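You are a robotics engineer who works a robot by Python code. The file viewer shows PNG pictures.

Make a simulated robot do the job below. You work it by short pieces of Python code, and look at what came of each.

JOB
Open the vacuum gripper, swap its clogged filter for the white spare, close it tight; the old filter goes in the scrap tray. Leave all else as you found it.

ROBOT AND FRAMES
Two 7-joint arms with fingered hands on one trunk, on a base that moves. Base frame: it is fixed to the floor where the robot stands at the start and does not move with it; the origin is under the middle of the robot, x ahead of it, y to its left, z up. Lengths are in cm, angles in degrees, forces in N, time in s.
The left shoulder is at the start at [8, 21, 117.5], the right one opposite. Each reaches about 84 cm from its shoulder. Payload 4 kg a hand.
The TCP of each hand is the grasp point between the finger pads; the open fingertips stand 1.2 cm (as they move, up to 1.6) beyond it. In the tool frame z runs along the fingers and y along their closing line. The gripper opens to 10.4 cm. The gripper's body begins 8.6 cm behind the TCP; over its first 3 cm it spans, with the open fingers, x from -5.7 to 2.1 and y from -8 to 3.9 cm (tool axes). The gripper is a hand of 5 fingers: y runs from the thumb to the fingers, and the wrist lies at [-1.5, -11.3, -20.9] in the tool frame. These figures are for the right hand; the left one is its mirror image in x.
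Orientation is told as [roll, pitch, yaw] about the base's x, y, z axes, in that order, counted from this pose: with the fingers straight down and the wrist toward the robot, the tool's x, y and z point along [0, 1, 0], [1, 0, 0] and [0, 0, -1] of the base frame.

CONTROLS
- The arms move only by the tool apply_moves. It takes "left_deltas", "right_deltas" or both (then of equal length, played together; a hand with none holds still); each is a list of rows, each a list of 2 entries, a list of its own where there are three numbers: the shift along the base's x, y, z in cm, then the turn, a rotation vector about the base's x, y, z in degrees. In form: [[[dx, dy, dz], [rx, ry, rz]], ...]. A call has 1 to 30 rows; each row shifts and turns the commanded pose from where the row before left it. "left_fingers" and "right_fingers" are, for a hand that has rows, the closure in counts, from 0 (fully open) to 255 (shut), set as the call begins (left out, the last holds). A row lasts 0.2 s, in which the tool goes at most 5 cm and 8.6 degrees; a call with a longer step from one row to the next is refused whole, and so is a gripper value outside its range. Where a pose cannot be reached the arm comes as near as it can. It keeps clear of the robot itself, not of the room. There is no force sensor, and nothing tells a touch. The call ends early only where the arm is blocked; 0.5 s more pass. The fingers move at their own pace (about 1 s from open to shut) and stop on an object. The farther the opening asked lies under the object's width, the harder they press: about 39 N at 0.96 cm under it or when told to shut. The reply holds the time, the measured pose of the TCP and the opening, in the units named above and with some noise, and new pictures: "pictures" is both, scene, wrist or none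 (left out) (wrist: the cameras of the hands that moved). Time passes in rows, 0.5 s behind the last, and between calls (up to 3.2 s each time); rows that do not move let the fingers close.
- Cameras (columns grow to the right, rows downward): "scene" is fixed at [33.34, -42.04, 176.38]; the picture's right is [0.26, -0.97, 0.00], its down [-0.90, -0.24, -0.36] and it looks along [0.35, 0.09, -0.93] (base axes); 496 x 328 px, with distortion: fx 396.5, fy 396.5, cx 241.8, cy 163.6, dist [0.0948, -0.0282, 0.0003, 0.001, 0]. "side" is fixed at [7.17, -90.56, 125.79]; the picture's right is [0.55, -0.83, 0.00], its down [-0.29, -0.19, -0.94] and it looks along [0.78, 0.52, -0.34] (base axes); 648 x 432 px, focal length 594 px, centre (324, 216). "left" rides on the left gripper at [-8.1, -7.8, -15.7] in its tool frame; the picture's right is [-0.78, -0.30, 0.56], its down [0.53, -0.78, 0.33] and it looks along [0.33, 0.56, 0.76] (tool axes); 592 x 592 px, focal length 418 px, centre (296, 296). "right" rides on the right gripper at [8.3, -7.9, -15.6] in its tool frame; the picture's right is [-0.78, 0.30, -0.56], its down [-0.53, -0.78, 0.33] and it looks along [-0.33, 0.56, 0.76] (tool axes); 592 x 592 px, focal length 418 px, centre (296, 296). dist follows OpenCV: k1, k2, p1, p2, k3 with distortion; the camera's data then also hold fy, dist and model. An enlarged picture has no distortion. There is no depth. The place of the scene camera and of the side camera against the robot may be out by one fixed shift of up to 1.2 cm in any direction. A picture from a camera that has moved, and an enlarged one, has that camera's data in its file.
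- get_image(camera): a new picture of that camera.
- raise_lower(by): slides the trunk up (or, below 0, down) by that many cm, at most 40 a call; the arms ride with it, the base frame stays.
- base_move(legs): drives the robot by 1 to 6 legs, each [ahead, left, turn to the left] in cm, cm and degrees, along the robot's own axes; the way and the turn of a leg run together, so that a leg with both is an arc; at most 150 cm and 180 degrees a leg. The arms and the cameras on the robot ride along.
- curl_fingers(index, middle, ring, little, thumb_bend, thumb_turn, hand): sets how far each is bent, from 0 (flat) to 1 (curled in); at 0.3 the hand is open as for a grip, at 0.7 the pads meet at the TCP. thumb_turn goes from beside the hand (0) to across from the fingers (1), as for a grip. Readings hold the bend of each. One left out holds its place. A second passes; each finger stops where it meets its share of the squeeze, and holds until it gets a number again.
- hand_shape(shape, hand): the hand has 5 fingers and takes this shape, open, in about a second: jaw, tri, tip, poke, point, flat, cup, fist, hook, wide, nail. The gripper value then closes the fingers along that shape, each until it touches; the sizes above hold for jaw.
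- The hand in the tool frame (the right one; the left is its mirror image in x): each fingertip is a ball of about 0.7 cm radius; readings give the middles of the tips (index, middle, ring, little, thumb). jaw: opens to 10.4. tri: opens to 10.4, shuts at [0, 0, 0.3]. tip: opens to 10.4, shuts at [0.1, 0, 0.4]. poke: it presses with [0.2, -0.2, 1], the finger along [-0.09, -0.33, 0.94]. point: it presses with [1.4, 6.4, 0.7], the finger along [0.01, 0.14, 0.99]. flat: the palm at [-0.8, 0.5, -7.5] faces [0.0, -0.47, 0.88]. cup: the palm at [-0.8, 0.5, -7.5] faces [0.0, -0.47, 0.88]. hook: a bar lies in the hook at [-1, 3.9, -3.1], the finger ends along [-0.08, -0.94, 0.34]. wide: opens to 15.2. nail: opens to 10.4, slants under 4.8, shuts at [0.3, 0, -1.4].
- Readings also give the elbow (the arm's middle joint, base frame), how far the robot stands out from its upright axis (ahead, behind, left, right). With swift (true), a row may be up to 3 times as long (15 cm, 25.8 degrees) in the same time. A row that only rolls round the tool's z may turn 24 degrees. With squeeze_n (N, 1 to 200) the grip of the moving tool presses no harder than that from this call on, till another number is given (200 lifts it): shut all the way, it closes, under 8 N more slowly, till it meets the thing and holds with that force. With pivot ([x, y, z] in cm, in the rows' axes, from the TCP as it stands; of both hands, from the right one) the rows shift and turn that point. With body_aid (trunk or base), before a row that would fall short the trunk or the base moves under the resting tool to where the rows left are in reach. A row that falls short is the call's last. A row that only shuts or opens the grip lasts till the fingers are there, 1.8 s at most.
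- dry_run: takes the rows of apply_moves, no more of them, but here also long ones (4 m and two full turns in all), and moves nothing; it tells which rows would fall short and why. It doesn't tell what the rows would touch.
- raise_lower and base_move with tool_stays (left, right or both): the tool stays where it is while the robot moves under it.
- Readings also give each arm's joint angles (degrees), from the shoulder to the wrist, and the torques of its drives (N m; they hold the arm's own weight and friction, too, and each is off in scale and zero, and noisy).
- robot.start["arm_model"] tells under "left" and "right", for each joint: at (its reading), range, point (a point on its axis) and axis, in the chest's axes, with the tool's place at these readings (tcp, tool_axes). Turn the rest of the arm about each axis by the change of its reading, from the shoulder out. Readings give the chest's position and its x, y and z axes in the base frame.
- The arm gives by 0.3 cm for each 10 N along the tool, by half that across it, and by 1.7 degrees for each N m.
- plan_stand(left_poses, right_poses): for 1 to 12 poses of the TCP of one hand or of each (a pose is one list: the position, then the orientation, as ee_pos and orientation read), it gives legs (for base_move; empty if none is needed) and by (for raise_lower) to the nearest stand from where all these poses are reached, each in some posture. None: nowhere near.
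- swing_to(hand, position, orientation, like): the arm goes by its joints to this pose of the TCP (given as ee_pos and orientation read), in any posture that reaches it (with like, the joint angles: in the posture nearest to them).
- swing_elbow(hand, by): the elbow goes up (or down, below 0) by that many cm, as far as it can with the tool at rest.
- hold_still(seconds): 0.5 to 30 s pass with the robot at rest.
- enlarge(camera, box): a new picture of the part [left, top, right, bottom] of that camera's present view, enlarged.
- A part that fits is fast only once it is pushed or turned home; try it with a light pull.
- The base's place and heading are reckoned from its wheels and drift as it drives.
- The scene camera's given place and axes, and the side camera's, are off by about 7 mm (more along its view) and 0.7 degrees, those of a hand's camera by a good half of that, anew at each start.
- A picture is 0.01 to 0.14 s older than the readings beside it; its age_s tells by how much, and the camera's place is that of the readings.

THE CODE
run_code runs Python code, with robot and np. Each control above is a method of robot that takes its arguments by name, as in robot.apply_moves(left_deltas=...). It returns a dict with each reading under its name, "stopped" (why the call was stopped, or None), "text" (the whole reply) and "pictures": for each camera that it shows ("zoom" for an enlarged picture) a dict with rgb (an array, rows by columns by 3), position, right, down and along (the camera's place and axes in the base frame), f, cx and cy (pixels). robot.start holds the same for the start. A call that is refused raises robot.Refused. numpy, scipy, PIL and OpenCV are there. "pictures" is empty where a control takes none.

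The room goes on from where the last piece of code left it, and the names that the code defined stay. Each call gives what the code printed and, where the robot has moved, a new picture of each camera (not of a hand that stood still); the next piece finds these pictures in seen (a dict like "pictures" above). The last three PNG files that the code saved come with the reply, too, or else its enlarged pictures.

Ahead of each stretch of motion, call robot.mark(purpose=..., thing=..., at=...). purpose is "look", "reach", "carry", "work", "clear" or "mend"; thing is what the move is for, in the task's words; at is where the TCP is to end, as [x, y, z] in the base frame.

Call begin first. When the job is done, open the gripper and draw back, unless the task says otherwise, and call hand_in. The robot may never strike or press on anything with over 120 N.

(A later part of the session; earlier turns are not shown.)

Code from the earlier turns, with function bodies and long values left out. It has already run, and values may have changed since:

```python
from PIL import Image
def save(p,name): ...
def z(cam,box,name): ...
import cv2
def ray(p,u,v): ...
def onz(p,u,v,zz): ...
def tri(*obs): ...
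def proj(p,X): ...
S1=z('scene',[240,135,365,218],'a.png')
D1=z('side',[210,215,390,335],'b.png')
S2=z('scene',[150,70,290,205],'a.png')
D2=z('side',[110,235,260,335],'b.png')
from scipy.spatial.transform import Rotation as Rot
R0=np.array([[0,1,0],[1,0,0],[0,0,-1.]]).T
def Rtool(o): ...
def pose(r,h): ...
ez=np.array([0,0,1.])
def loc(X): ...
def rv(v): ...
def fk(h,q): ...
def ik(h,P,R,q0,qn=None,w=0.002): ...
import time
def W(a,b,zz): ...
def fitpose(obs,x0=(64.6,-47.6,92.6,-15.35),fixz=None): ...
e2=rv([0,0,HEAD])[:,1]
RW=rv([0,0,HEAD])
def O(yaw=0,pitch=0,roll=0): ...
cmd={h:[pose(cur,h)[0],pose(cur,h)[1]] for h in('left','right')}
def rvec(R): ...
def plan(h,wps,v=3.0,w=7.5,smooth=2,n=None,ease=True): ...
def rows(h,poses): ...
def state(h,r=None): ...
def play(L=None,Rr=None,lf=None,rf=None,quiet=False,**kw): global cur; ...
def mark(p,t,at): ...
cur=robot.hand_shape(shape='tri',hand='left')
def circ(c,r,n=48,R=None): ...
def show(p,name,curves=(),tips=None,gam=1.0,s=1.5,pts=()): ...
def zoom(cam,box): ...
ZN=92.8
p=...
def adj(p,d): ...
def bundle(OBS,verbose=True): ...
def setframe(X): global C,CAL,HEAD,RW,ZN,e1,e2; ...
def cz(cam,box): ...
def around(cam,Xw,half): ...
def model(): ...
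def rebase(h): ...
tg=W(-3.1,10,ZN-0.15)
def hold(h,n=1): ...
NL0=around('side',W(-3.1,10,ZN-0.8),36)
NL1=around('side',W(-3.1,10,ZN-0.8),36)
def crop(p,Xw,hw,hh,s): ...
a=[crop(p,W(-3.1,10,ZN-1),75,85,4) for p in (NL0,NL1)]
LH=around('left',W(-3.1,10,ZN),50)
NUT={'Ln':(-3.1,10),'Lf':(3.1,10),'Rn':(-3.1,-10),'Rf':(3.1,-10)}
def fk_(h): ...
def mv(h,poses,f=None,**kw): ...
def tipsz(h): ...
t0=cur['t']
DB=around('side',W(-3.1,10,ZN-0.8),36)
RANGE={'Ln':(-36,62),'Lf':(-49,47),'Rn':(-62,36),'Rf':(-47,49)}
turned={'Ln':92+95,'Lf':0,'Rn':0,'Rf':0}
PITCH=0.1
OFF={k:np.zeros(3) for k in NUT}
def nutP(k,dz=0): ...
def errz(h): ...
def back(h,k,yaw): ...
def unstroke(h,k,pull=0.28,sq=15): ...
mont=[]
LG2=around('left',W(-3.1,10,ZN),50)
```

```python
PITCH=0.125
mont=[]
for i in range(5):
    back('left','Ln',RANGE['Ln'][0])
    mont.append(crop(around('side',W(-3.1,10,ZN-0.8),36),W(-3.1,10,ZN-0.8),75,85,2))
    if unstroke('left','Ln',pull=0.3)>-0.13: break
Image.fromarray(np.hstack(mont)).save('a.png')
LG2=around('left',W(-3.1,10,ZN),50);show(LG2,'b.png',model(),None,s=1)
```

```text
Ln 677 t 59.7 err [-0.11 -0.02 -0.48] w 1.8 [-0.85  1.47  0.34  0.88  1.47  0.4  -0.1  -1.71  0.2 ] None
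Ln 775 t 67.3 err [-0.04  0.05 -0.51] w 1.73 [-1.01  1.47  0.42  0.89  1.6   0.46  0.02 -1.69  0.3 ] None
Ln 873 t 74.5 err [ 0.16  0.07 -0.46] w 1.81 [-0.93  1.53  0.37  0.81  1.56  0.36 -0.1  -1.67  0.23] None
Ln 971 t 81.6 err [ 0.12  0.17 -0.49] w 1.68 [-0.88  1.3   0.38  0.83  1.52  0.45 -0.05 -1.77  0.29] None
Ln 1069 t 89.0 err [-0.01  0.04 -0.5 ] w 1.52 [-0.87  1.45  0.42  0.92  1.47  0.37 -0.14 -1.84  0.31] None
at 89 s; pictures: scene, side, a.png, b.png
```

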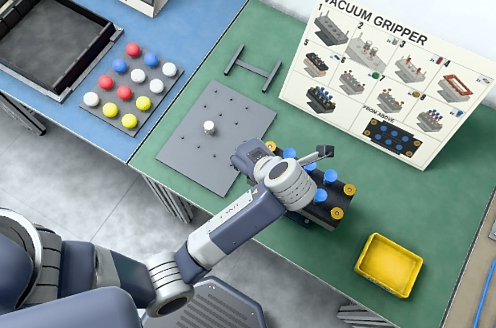

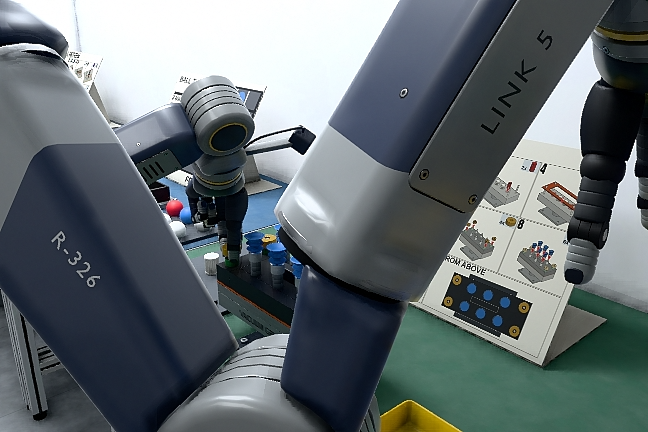

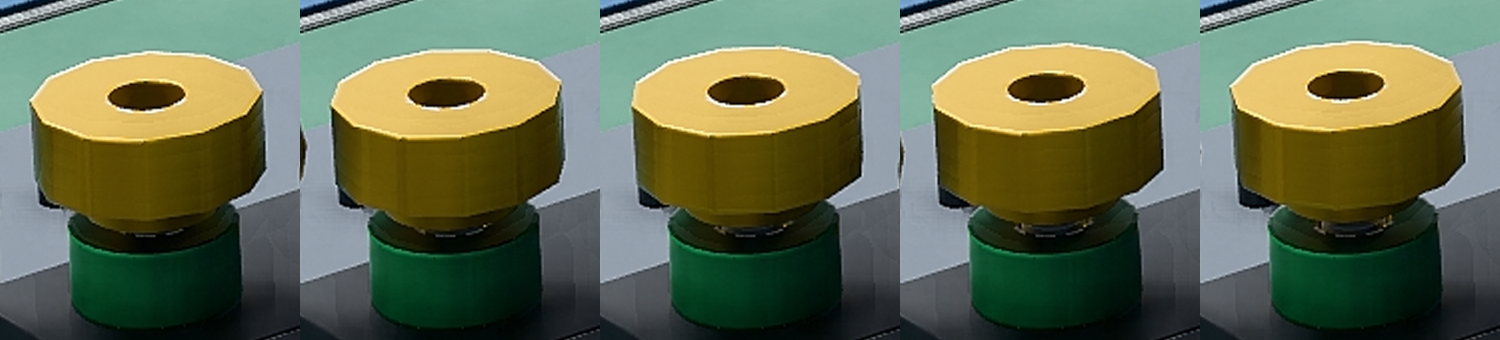

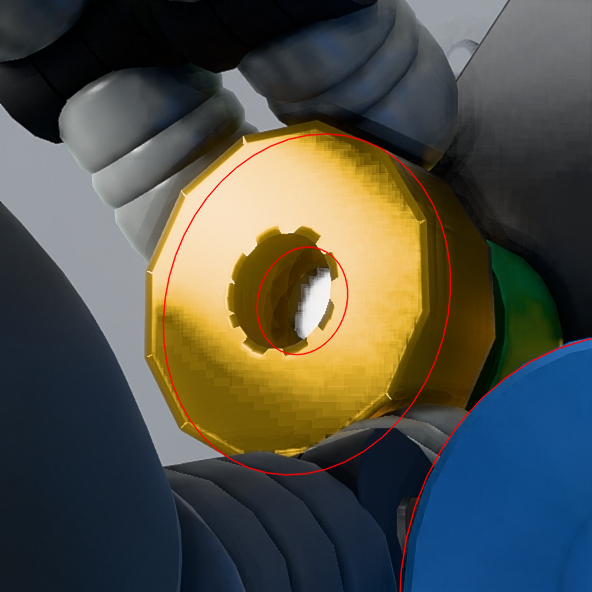

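```python
w0=time.time()
mont=[]
for i in range(5):
    back('left','Ln',RANGE['Ln'][0]);b0=RW.T@(pose(cur,'left')[0]-cmd['left'][0]);print('free',b0,cur['trunk travel left (down, up)'])
    mont.append(crop(around('side',W(-3.1,10,ZN-0.8),36),W(-3.1,10,ZN-0.8),75,85,2))
    if unstroke('left','Ln',pull=0.3)-b0[2]>-0.13: break
Image.fromarray(np.hstack(mont)).save('a.png')
LG2=around('left',W(-3.1,10,ZN),50);show(LG2,'b.png',model(),None,s=1)
print(time.time()-w0)
```

```text
free [-0.11  0.09 -0.2 ] [-64.9, 19.1]
Ln 1167 t 96.6 err [ 0.01  0.06 -0.5 ] w 1.79 [-0.97  1.46  0.36  0.89  1.51  0.39 -0.05 -1.81  0.38] None
free [ 0.13  0.12 -0.28] [-64.9, 19.1]
Ln 1265 t 103.8 err [-0.07  0.16 -0.52] w 1.76 [-0.83  1.62  0.43  0.83  1.37  0.44 -0.12 -1.79  0.2 ] None
free [-0.16  0.07 -0.37] [-64.9, 19.1]
Ln 1363 t 111.4 err [-0.06 -0.04 -0.62] w 1.68 [-0.99  1.4   0.29  0.87  1.42  0.4  -0.13 -1.7   0.31] None
free [-0.06  0.05 -0.45] [-64.9, 19.1]
Ln 1461 t 118.5 err [ 0.07 -0.06 -0.39] w 1.82 [-0.91  1.45  0.44  0.96  1.61  0.39  0.   -1.7   0.24] None
25.20799160003662
at 118 s; pictures: scene, left, side, a.png, b.png
```

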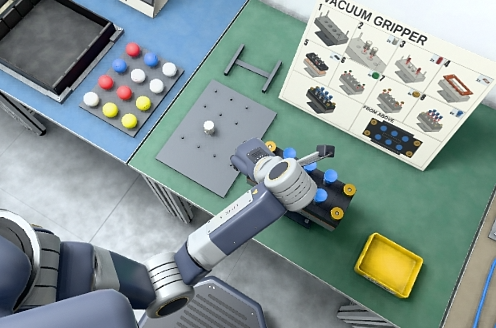

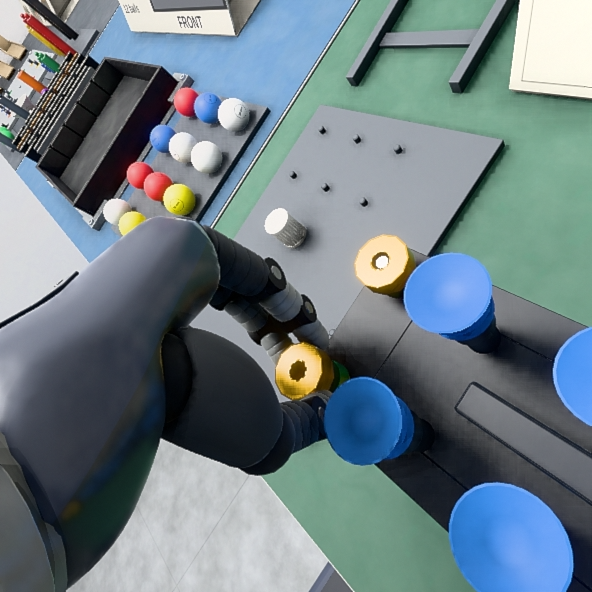

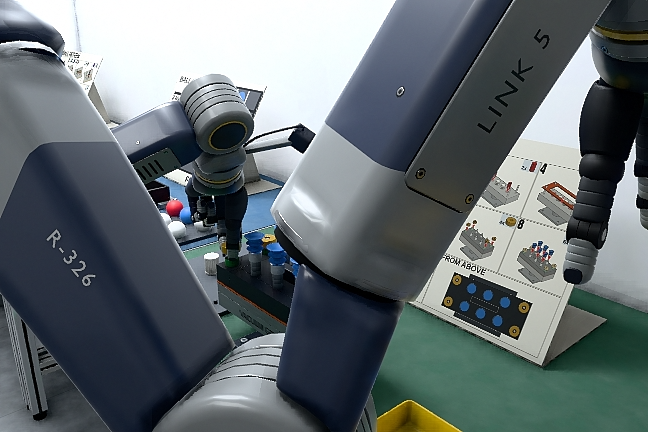

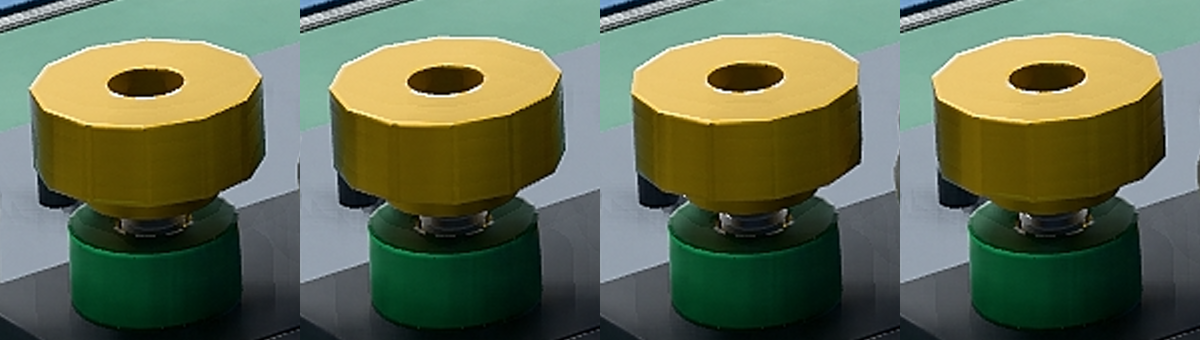

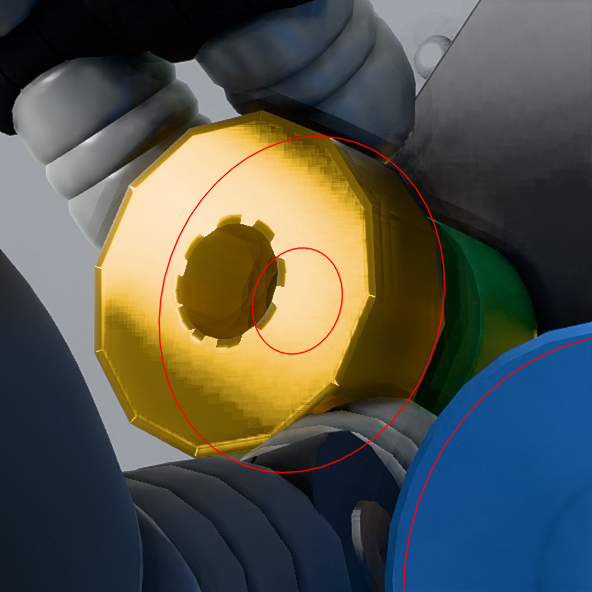

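```python
DB=around('side',W(-3.1,10,ZN-0.8),36)
cv=[circ(W(-3.1,10,ZN+0.75),1.33),circ(W(-3.1,10,ZN-0.25),1.33),circ(W(-3.1,10,ZN-1.35),0.98),circ(W(-3.1,10,ZN-2.4),0.98)]
show(DB,'a.png',cv,None,gam=0.7)
q=adj(NL0['raw'],CAL['side'])
cv=[circ(W(-3.1,10,ZN),1.33),circ(W(-3.1,10,ZN-1.0),1.33),circ(W(-3.1,10,ZN-1.35),0.98),circ(W(-3.1,10,ZN-2.4),0.98)]
q['rgb']=NL0['rgb'];show(q,'b.png',cv,None,gam=0.7,s=2)
cS2,cD2,cS1,cD1=adj(S2,CAL['scene']),adj(D2,CAL['side']),adj(S1,CAL['scene']),adj(D1,CAL['side'])
for k,(a,b) in {'p1':((157,160),(262,149)),'p2':((195,182),(322,190)),'p3':((234,204),(386,234)),'p4':((273,226),(456,281)),'filt':((220,131),(438,91)),'matLn':((92,211),(33,202)),'matRn':((256,305),(287,407))}.items():
    Xx,e=tri((cS2,*a),(cD2,*b));print(k,loc(Xx),e)
for k,(a,b) in {'covLn':((32,153),(23,175)),'gasLn':((31,168),(27,238))}.items():
    Xx,e=tri((cS1,*a),(cD1,*b));print(k,loc(Xx),e)
def zat(p,u,v,a,b):
    o,d=ray(p,u,v);t=((W(a,b,0)-o)[:2]@d[:2])/(d[:2]@d[:2]);return (o+t*d)[2]
print('table',zat(cD2,289,425,-9.85,15.4),'mat',zat(cD2,287,407,-9.85,15.4))
```

```text
p1 [-1.5  33.11 81.2 ] [0.03, 0.03]
p2 [-1.55 28.07 81.23] [0.01, 0.01]
p3 [-1.58 23.04 81.26] [0.02, 0.02]
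p4 [-1.55 18.09 81.23] [0.01, 0.01]
filt [ 4.03 28.21 83.85] [0.05, 0.05]
matLn [-9.99 36.06 80.45] [0.06, 0.06]
matRn [-9.91 15.2  80.55] [0.1, 0.1]
covLn [-4.72 11.59 90.81] [0.0, 0.0]
gasLn [-4.73 11.6  88.05] [0.0, 0.0]
table 79.70250532136006 mat 80.40999009895019
at 118 s; pictures: a.png, b.png
```

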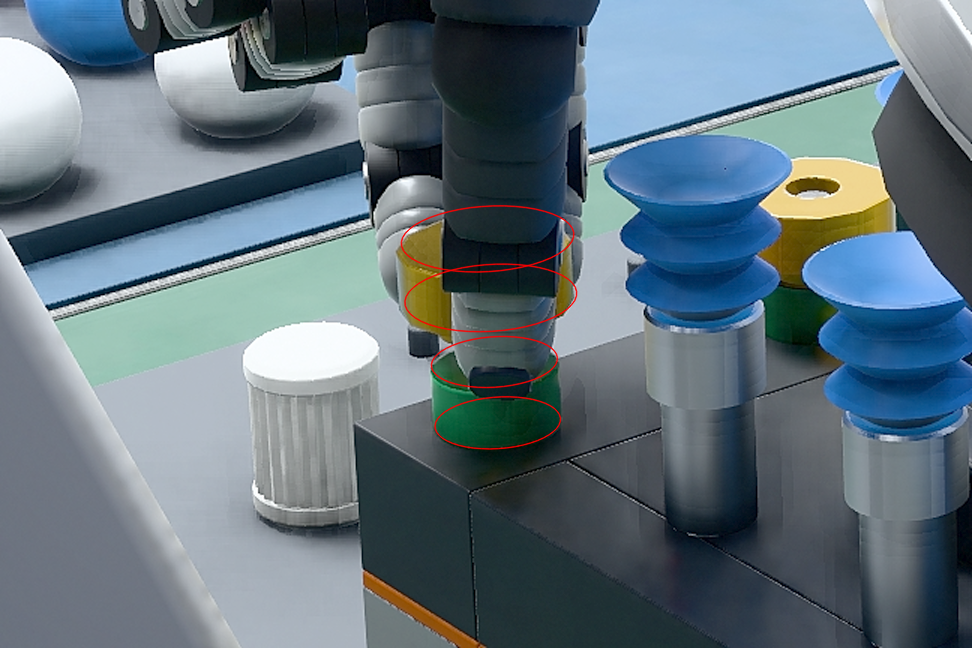

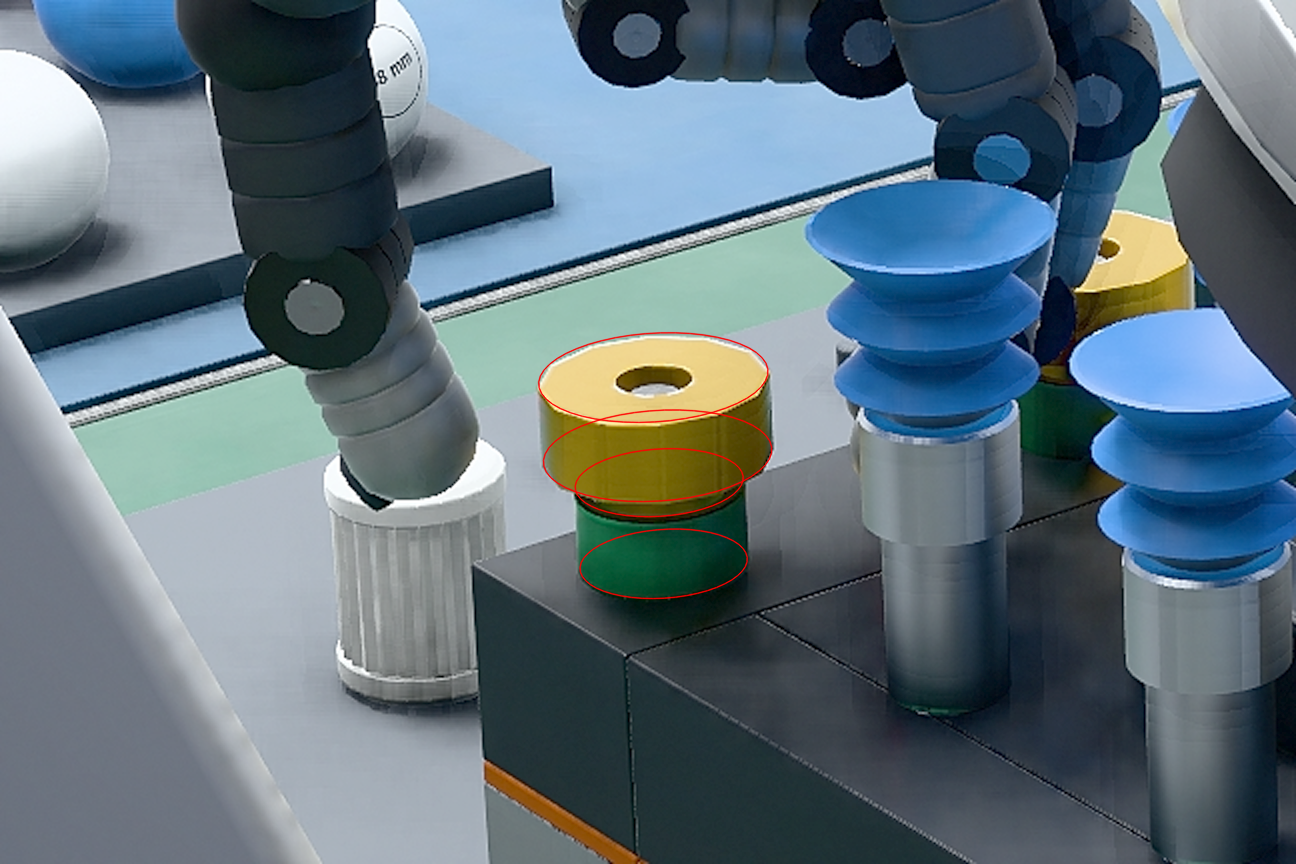

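```python
ZM=80.5;ZT=79.8;ZC=ZN-2.4
rebase('left');p0=cmd['left'][0].copy();print(loc(p0))
SPOT={'nLn':(-6,32),'nLf':(-6,27.7),'sLn':(-6,23.6),'sLf':(-6,19.6)}
tg=W(*SPOT['nLn'],ZM+1.15)
mark('carry','near left nut to the mat',tg)
mv('left',plan('left',[(p0+1.3*ez,None)],v=0.7,ease=False))
mv('left',plan('left',[(p0+2.3*ez+1.0*e2,None),(W(-5,20,95.5),O(35)),(W(*SPOT['nLn'],86),O(10)),(W(*SPOT['nLn'],ZM+2.2),None)],v=3.2))
LG=around('left',cmd['left'][0],70);show(LG,'a.png',[circ(cmd['left'][0]+0.4*ez,1.33)],'left',s=1)
DB=around('side',cmd['left'][0],36);show(DB,'b.png',[circ(W(*SPOT['nLn'],ZM),0.8)],'left',gam=0.7)
```

```text
[-3.03  9.94 93.51]
left t=119.2 loc=[-3.12 10.16 94.77] rpy=[ 0.   -0.2  61.81] err=[-0.09  0.22 -0.04] rerr=[ 0.18 -0.09 -0.2 ] w=1.82 q=[-53.9, 31.4, 24.5, 87.7, -53.5, -109.0, 72.0]
left t=122.1 loc=[-6.06 31.98 82.71] rpy=[ 0.1   0.4  10.21] err=[-0.06 -0.02  0.01] rerr=[0.03 0.41 0.21] w=1.82 q=[-27.9, -5.8, 42.1, 102.1, 6.8, -61.1, -4.6]
at 122 s; pictures: scene, left, side, a.png, b.png
```

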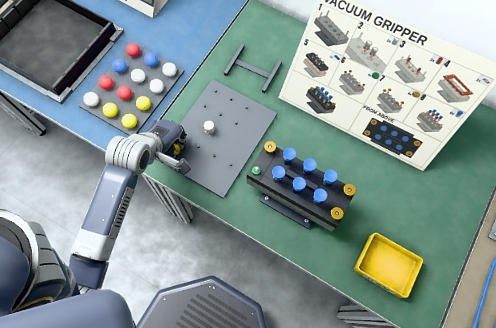

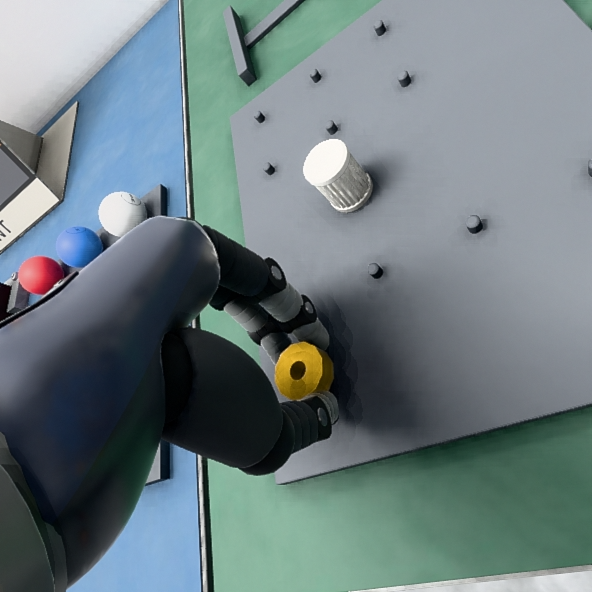

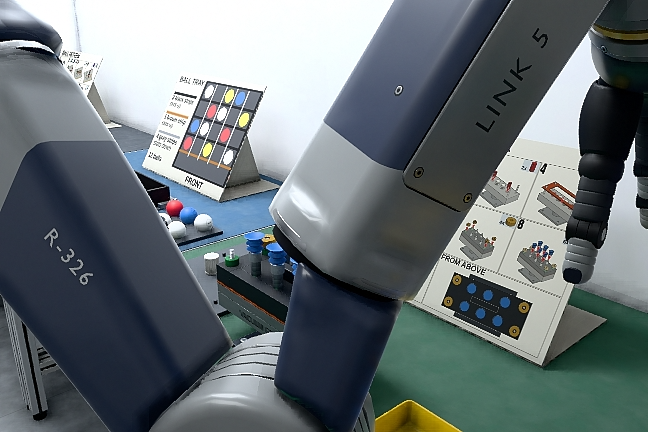

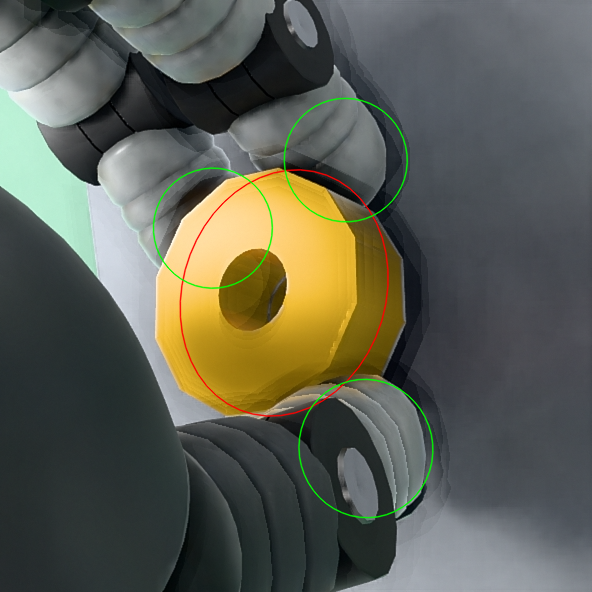

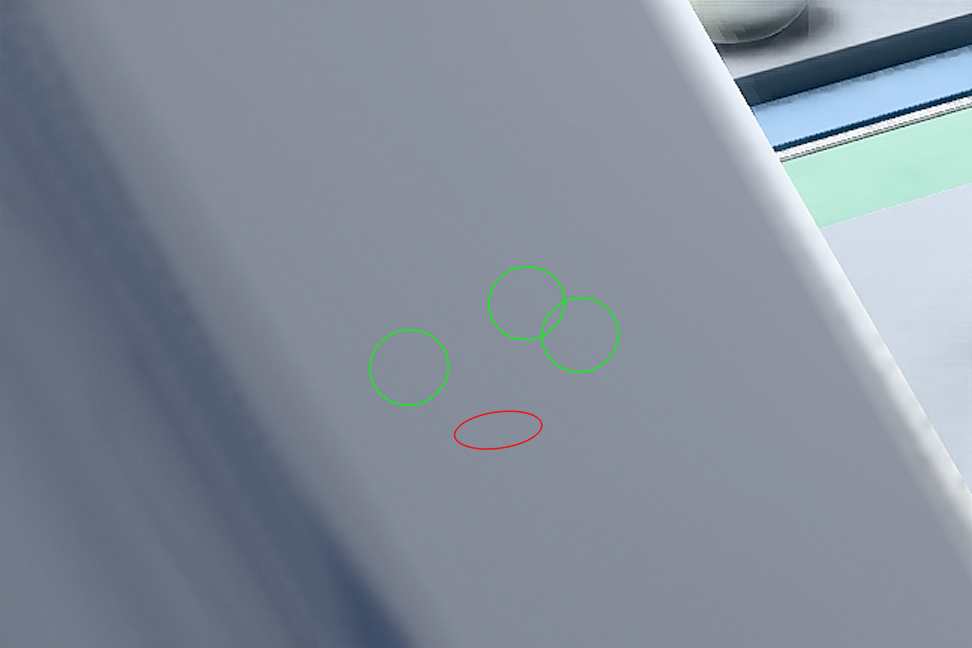

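```python
def avgpose(h,n=6):
    Ps=[];Rs=[];cams=[];T=[]
    for i in range(n):
        r=robot.get_image(camera=h)
        if h+'_ee_pos' in r: P,R=pose(r,h);Ps.append(P);Rs.append(R);T.append(r[h+'_fingertips'])
        p=r['pictures'][h];cams.append(np.r_[p['position'],p['right'],p['down'],p['along']])
    return Ps,Rs,np.array(cams),T,r
Ps,Rs,cams,T,r=avgpose('left')
print(r.keys(),r['t']);print(np.array(Ps));print(cams.round(4)[:,:3]);print(cams.std(0)*100)
p=adj(r['pictures']['left'],CAL['left'])
for (u,v),m in [((375,268),(-1.55,28.07)),((474,222),(-1.58,23.04)),((326,160),(4.03,28.21))]:
    print(loc(onz(p,u,v,81.23 if m[0]<0 else 83.85)),m)
print(loc(onz(p,277,483,80.5)))
```

```text
Traceback (most recent call last):
  File "code25", line 10, in <module>
    print(r.keys(),r['t']);print(np.array(Ps));print(cams.round(4)[:,:3]);print(cams.std(0)*100)
                   ~^^^^^
KeyError: 't'
at 122 s; pictures: none, as the robot has not moved
```

```python
print(r.keys(),r['text']);np.set_printoptions(precision=3)
print(cams[:,:6]);print(cur['left_ee_pos'],cur['left_orientation'])
P,R=pose(cur,'left');print(R.T@(cams[0,:3]-P),R.T@cams[0,3:6],R.T@cams[0,6:9],R.T@cams[0,9:12])
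p=adj(r['pictures']['left'],CAL['left'])
for (u,v),m in [((375,268),(-1.55,28.07)),((474,222),(-1.58,23.04)),((326,160),(4.03,28.21))]:
    print(loc(onz(p,u,v,81.23 if m[0]<0 else 83.85)),m)
print(loc(onz(p,277,483,80.5)));np.set_printoptions(precision=2)
```

```text
dict_keys(['stopped', 'text', 'taken', 'pictures']) taken
[[ 58.44  -23.19   98.64   -0.368  -0.745  -0.556]
 [ 58.44  -23.19   98.64   -0.368  -0.745  -0.556]
 [ 58.44  -23.19   98.64   -0.368  -0.745  -0.556]
 [ 58.44  -23.19   98.64   -0.368  -0.745  -0.556]
 [ 58.44  -23.19   98.64   -0.368  -0.745  -0.556]
 [ 58.44  -23.19   98.64   -0.368  -0.745  -0.556]]
[66.8, -15.92, 82.71] [0.1, 0.4, -5.2]
[ -7.97   -7.778 -15.89 ] [-0.776 -0.295  0.557] [ 0.535 -0.775  0.336] [0.332 0.559 0.76 ]
[-1.505 27.998 81.23 ] (-1.55, 28.07)
[-1.546 23.02  81.23 ] (-1.58, 23.04)
[ 4.148 28.054 83.85 ] (4.03, 28.21)
[-9.971 36.165 80.5  ]
at 122 s; pictures: none, as the robot has not moved
```

```python
LOG={'left':[],'right':[]}
def campose(h):
    p=robot.get_image(camera=h)['pictures'][h]
    A=np.stack([p['right'],p['down'],p['along']],1).astype(float);U,_,V=np.linalg.svd(A)
    return np.array(p['position'],float),U@V
def logcam(h):
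    c,A=campose(h);P,R=pose(cur,h);LOG[h].append((R.T@(c-P),R.T@A));return c,A
logcam('left')
mv('left',plan('left',[(tg,None)],v=0.6));logcam('left')
mark('clear','near left nut',tg+4*ez)
mv('left',hold('left'),160);logcam('left')
LG=around('left',cmd['left'][0],70);show(LG,'a.png',[circ(W(*SPOT['nLn'],ZM+1.4),1.33)],None,s=1)
tg=nutP('Lf')
mark('reach','far left nut of the vacuum gripper',tg)
p0=cmd['left'][0]
mv('left',plan('left',[(p0+5*ez,None),(W(-2,22,95),O(-20)),(W(3.1,11.5,97.5),O(-45)),(W(3.1,10,95.6),O(-47))],v=3.5),155);logcam('left')
LG=around('left',W(3.1,10,ZN),90);show(LG,'b.png',model(),'left',s=1)
DB=around('side',W(0,10,ZN),40);show(DB,'c.png',model(),'left',gam=0.7)
print(np.array([l[0] for l in LOG['left']]))
```

```text
left t=123.2 loc=[-6.05 32.01 81.91] rpy=[ 0.    0.2  10.21] err=[-0.05  0.01  0.26] rerr=[-0.04  0.2   0.21] w=1.94 q=[-27.9, -6.4, 41.6, 100.8, 6.9, -59.1, -4.1]
left t=124.7 loc=[-6.18 31.92 82.06] rpy=[ 0.    0.3  10.11] err=[-0.18 -0.08  0.41] rerr=[-0.05  0.3   0.11] w=4.37 q=[-27.9, -6.3, 41.7, 100.9, 7.0, -59.5, -4.3]
left t=127.5 loc=[ 2.8  10.01 95.6 ] rpy=[ -0.3    0.1  -46.89] err=[-0.3   0.01  0.  ] rerr=[-0.13  0.29  0.11] w=3.95 q=[-29.7, 32.1, 31.5, 90.7, 11.1, -93.3, -45.7]
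[[ -7.97  -7.78 -15.89]
 [ -8.09  -7.69 -15.79]
 [ -7.94  -7.66 -15.74]
 [ -8.03  -7.63 -15.8 ]]
at 127 s; pictures: scene, left, side, a.png, b.png, c.png
```

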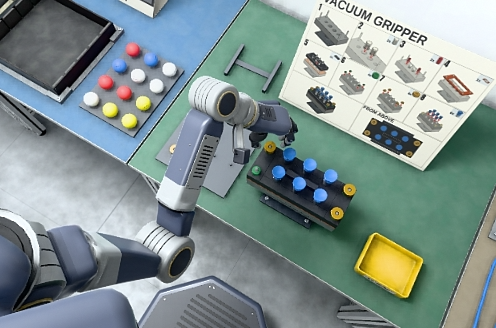

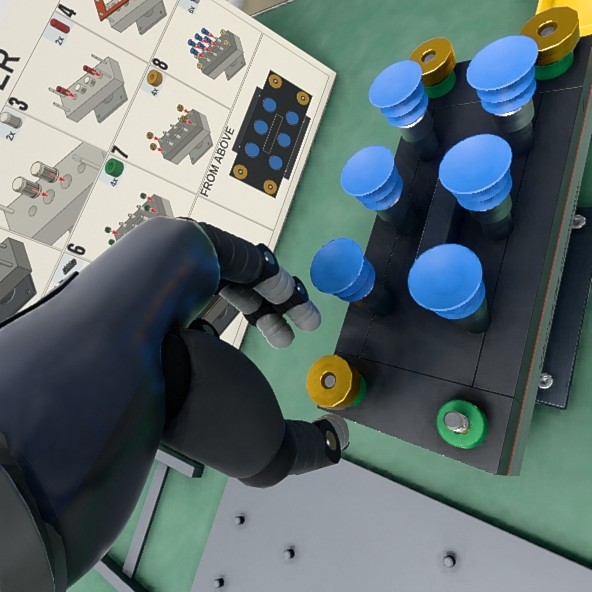

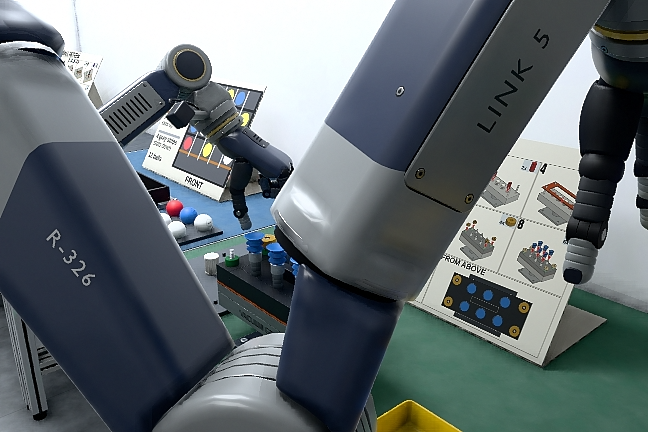

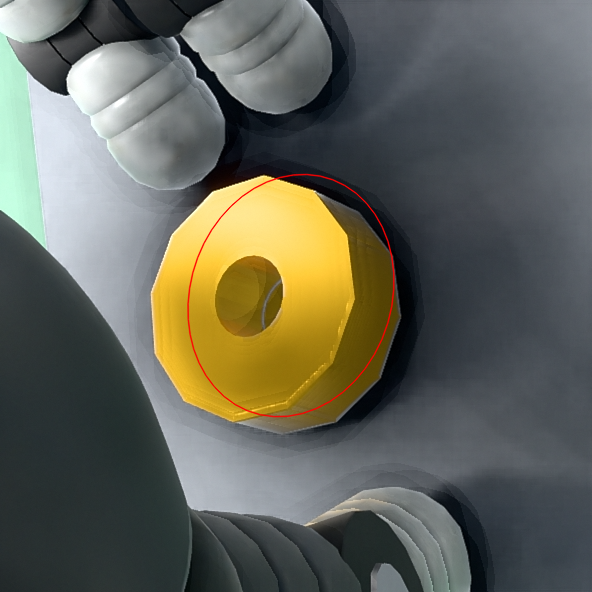

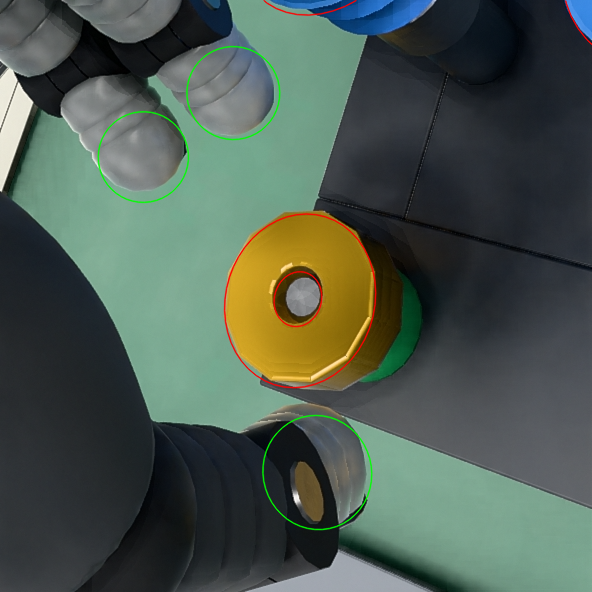

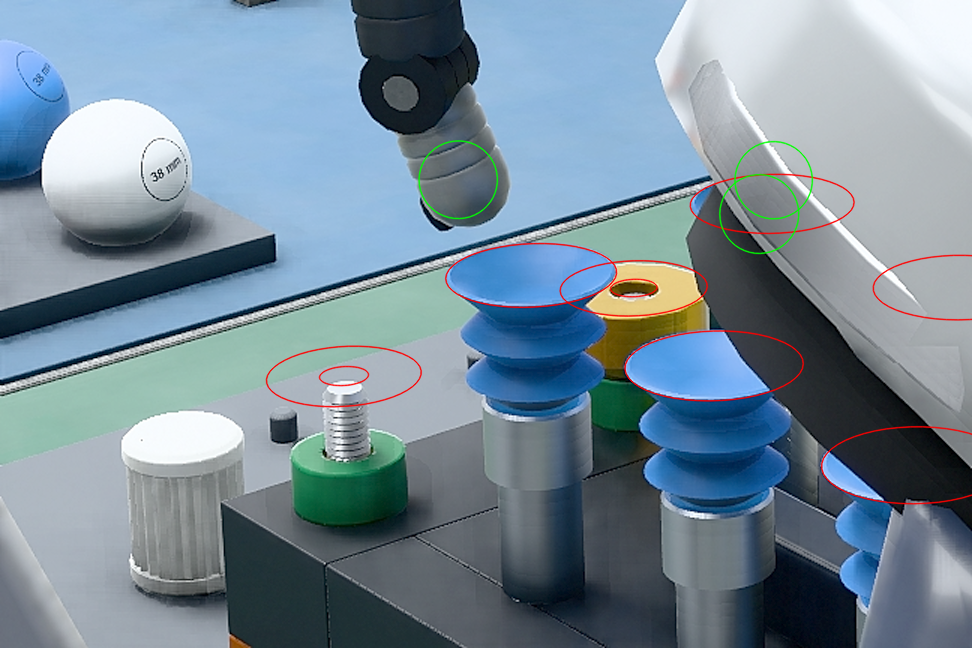

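```python
def rows(h,poses):
    P,R=cmd[h];P=np.array(P,float);o=[]
    for p,Rr in poses:
        d=np.round(p-P,2)
        if np.linalg.norm(d)<0.06: d=d*0
        a=np.round(rvec(Rr@R.T),2)
        o.append([[float(x) for x in d],[float(x) for x in a]]);P=P+d;R=rv(a)@R
    LAST[h]=[P,R]
    return o
LAST={}
def play(L=None,Rr=None,lf=None,rf=None,quiet=False,**kw):
    global cur
    a={}
    if L is not None and Rr is not None:
        n=max(len(L),len(Rr));L=L+[L[-1]]*(n-len(L));Rr=Rr+[Rr[-1]]*(n-len(Rr))
    if L is not None: a['left_deltas']=rows('left',L)
    if Rr is not None: a['right_deltas']=rows('right',Rr)
    if lf is not None: a['left_fingers']=int(lf)
    if rf is not None: a['right_fingers']=int(rf)
    cur=robot.apply_moves(**a,**kw)
    for h,x in (('left',L),('right',Rr)):
        if x is not None:
            cmd[h]=LAST[h]
            if not quiet: print(state(h))
    if cur['stopped']: print('STOPPED',cur['stopped']);raise RuntimeError(cur['text'])
    return cur
MOUNT={'left':np.array([-8.06,-7.74,-15.74]),'right':np.array([8.3,-7.9,-15.55])}
def est(h):
    c,A=logcam(h);P,R=pose(cur,h)
    M=np.mean([l[1] for l in LOG[h]],0);U,_,V=np.linalg.svd(M);M=U@V
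    Rc=A@M.T;Pc=c-Rc@MOUNT[h]
    return (P+Pc)/2,Pc,P
e=est('left');print([loc(x) for x in e],loc(cmd['left'][0]))
cmd['left'][0]=cmd['left'][0]+0.7*(e[0]-cmd['left'][0])
tg=nutP('Lf')
mv('left',plan('left',[(tg,O(-48))],v=1.2))
e=est('left');print([loc(x) for x in e],loc(cmd['left'][0]))
LG=around('left',W(3.1,10,ZN),90);show(LG,'a.png',model(),'left',s=1)
```

```text
[array([ 2.84, 10.  , 95.63]), array([ 2.89,  9.99, 95.66]), array([ 2.8 , 10.01, 95.6 ])] [ 3.1 10.  95.6]
left t=128.6 loc=[ 3.14 10.21 93.04] rpy=[ -0.2    0.2  -47.89] err=[ 0.04  0.21 -0.05] rerr=[0.01 0.28 0.11] w=3.95 q=[-30.4, 30.4, 33.3, 87.8, 12.0, -89.6, -48.7]
[array([ 3.09, 10.23, 93.07]), array([ 3.05, 10.25, 93.1 ]), array([ 3.14, 10.21, 93.04])] [ 3.1  10.   93.09]
at 129 s; pictures: scene, left, side, a.png
```

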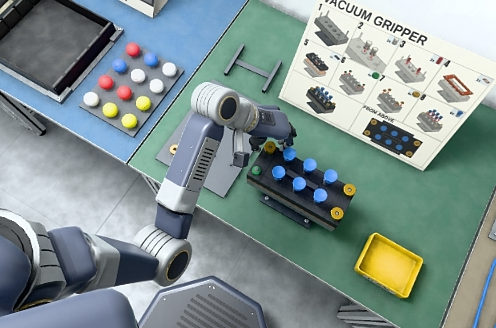

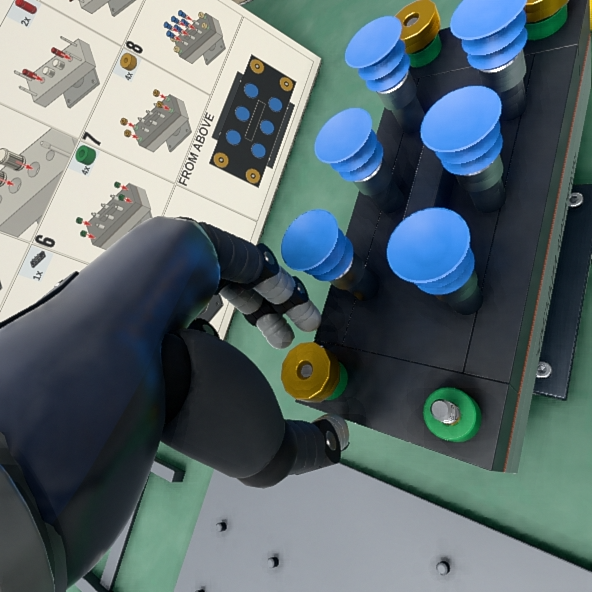

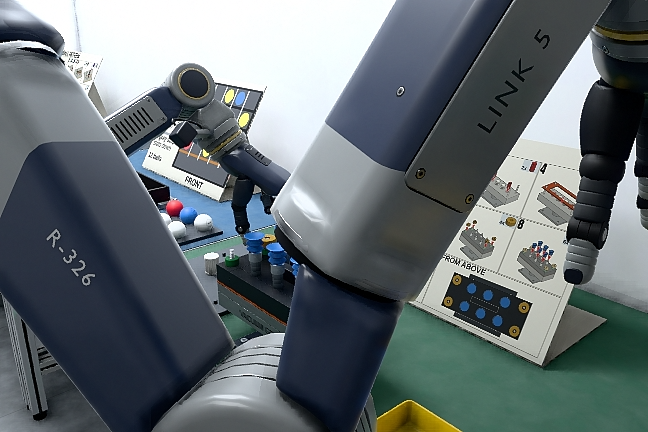

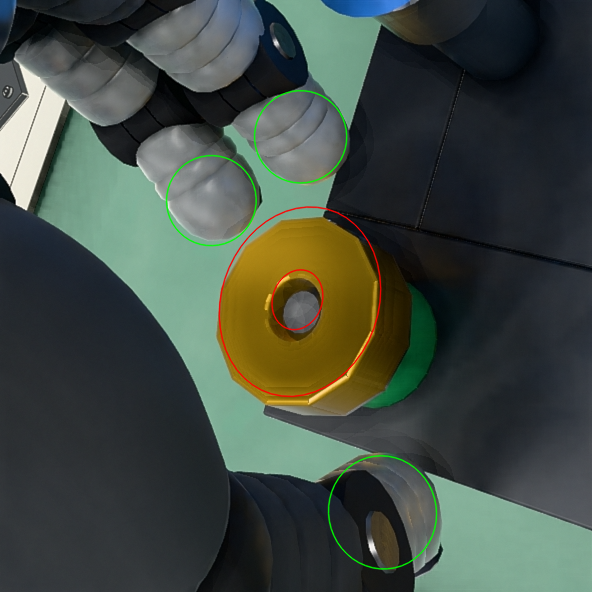

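```python
def roll(h,P,y0,y1,w):
    D=y1-y0;s=np.sign(D);D=abs(D)
    first=min(7.,D);rest=D-first
    n=max(int(np.ceil(rest/w+0.75)),1);wt=np.ones(n)
    if n>=3: wt[-1]=0.45;wt[0]=0.8
    ys=y0+s*np.r_[first,first+np.cumsum(wt)/wt.sum()*rest]
    return [(P,O(y)) for y in ys]
def yawof(h): return Rot.from_matrix(RW.T@cmd[h][1]@R0.T).as_euler('xyz',degrees=True)[2]
def back(h,k,yaw):
    mv(h,hold(h)+roll(h,nutP(k),yawof(h),yaw,20),168,quiet=True)
def stroke(h,k,y1,sq=15,pull=0,w=13):
    y0=yawof(h);P=cmd[h][0].copy();turned[k]+=y1-y0
    ps=hold(h)+roll(h,P,y0,y1,w)
    if pull: ps+=[(P+pull*ez,O(y1))]
    mv(h,ps,255,squeeze_n=sq,quiet=True)
    e=RW.T@(pose(cur,h)[0]-cmd[h][0])
    print(k,round(turned[k]),'t',cur['t'],'err',e,'w',cur[h+'_grip_width'],tipsz(h))
def handcrop(h,half=48):
    u,v=(308,373) if h=='left' else (284,373)
    return zoom(h,[u-half,v-half,u+half,v+half])
def small(p,n=300): return cv2.resize(np.ascontiguousarray(p['rgb']).astype('uint8'),(n,n),interpolation=cv2.INTER_AREA)
def montage(ims,name,cols=5):
    ims=list(ims)
    while len(ims)%cols and len(ims)>cols: ims.append(0*ims[0])
    Image.fromarray(np.vstack([np.hstack(ims[i:i+cols]) for i in range(0,len(ims),cols)])).save(name)
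mark('work','far left nut: unscrew',nutP('Lf'))
k='Lf';a,b=RANGE[k];m1=[];m2=[]
stroke('left',k,b,sq=20);m1.append(small(handcrop('left')))
for i in range(4):
    back('left',k,a);m2.append(small(handcrop('left')))
    stroke('left',k,b);m1.append(small(handcrop('left')))
montage(m1+m2,'a.png')
```

```text
Lf 95 t 132.0 err [-0.13  0.16 -0.06] w 1.78 [-0.83  1.56  0.47  0.85  1.38  0.29  0.07 -1.78  0.28]
Lf 191 t 137.9 err [0.05 0.11 0.  ] w 1.78 [-0.78  1.46  0.42  0.86  1.36  0.28  0.21 -1.85  0.3 ]
Lf 287 t 143.8 err [ 0.01 -0.03 -0.12] w 1.72 [-0.97  1.4   0.44  0.93  1.24  0.29  0.08 -1.79  0.37]
Lf 383 t 149.8 err [0.11 0.26 0.09] w 1.56 [-0.88  1.41  0.34  0.85  1.32  0.28  0.16 -1.82  0.24]
Lf 479 t 155.8 err [-0.04  0.09 -0.09] w 1.74 [-0.9   1.45  0.46  0.81  1.27  0.44  0.05 -1.82  0.36]
at 156 s; pictures: scene, left, side, a.png
```

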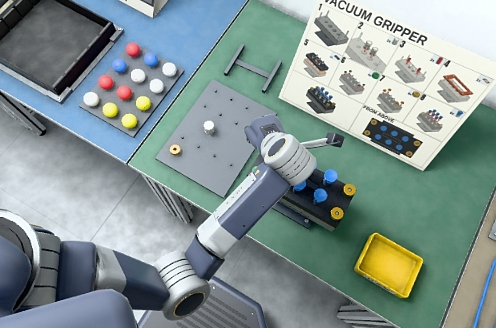

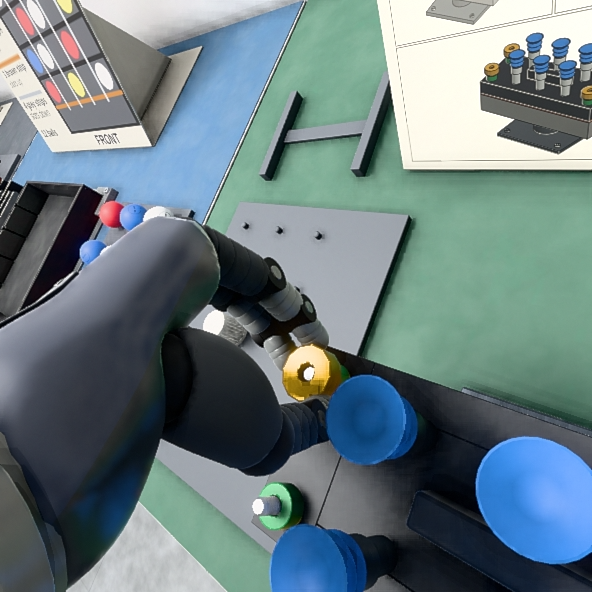

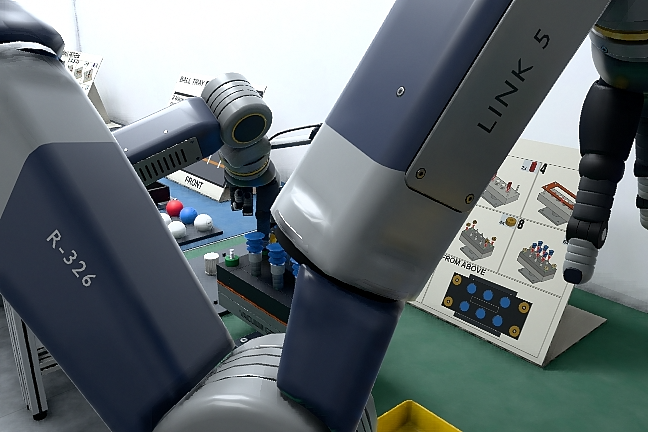

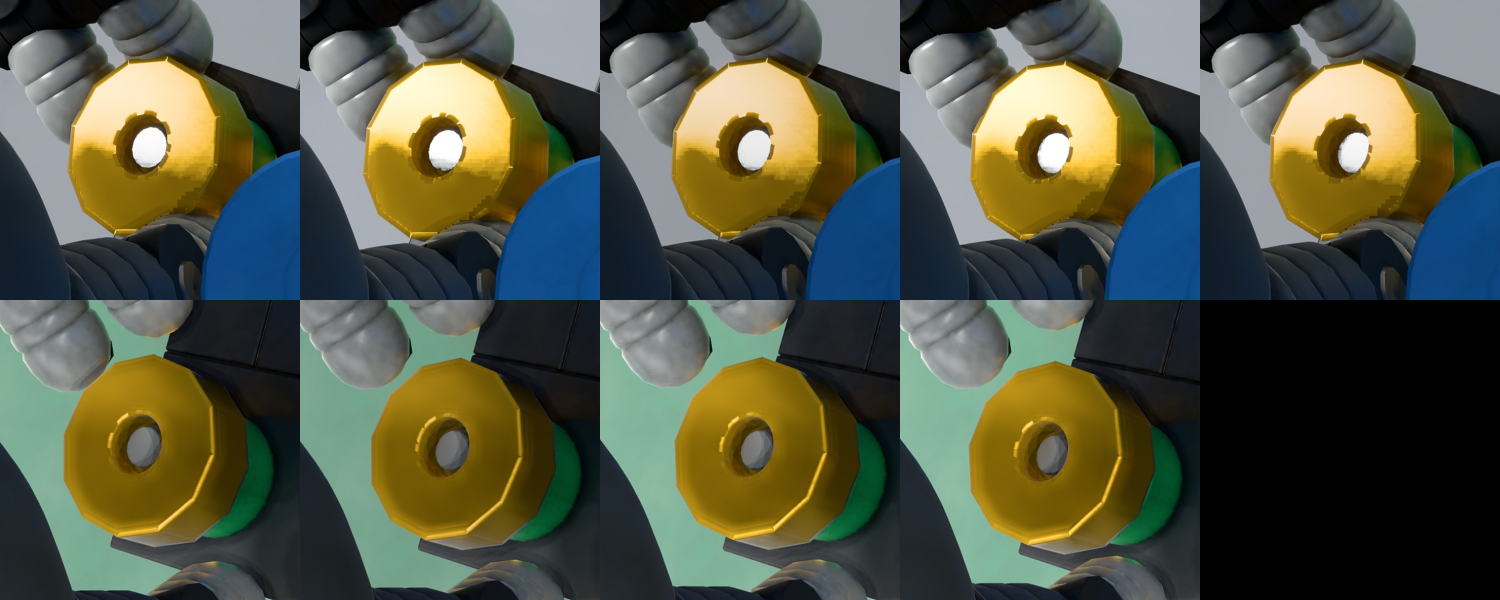

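```python
m1=[];m2=[]
for i in range(9):
    back('left',k,a);m2.append(small(handcrop('left')))
    stroke('left',k,b,pull=0.4 if i==8 else 0);m1.append(small(handcrop('left')))
montage(m1[-5:]+m2[-5:],'a.png')
```

```text
Lf 575 t 162.1 err [ 0.01  0.07 -0.05] w 1.82 [-0.83  1.44  0.35  0.97  1.45  0.36  0.05 -1.82  0.37]
Lf 671 t 168.2 err [-0.08  0.23  0.01] w 1.79 [-0.78  1.49  0.41  1.01  1.33  0.32  0.14 -1.76  0.24]
Lf 767 t 173.9 err [-0.07  0.03 -0.15] w 1.74 [-0.91  1.49  0.45  0.91  1.35  0.29  0.16 -1.81  0.3 ]
Lf 863 t 179.9 err [-0.02  0.2  -0.04] w 1.81 [-0.81  1.48  0.45  0.87  1.37  0.43  0.05 -1.77  0.31]
Lf 959 t 185.9 err [-0.    0.22  0.03] w 1.84 [-0.99  1.45  0.26  0.87  1.24  0.42  0.17 -1.82  0.34]
Lf 1055 t 191.8 err [ 0.17  0.05 -0.06] w 1.67 [-0.91  1.43  0.34  0.86  1.24  0.43  0.16 -1.87  0.31]
Lf 1151 t 197.5 err [0.02 0.15 0.  ] w 1.62 [-0.8   1.47  0.37  0.88  1.22  0.34  0.06 -1.74  0.31]
Lf 1247 t 203.2 err [0.08 0.23 0.  ] w 1.45 [-0.89  1.29  0.47  0.75  1.37  0.41  0.1  -2.01  0.29]
Lf 1343 t 209.1 err [ 0.08  0.06 -0.21] w 1.7 [-0.92  1.48  0.43  0.88  1.22  0.29  0.03 -1.78  0.3 ]
at 209 s; pictures: scene, left, side, a.png
```

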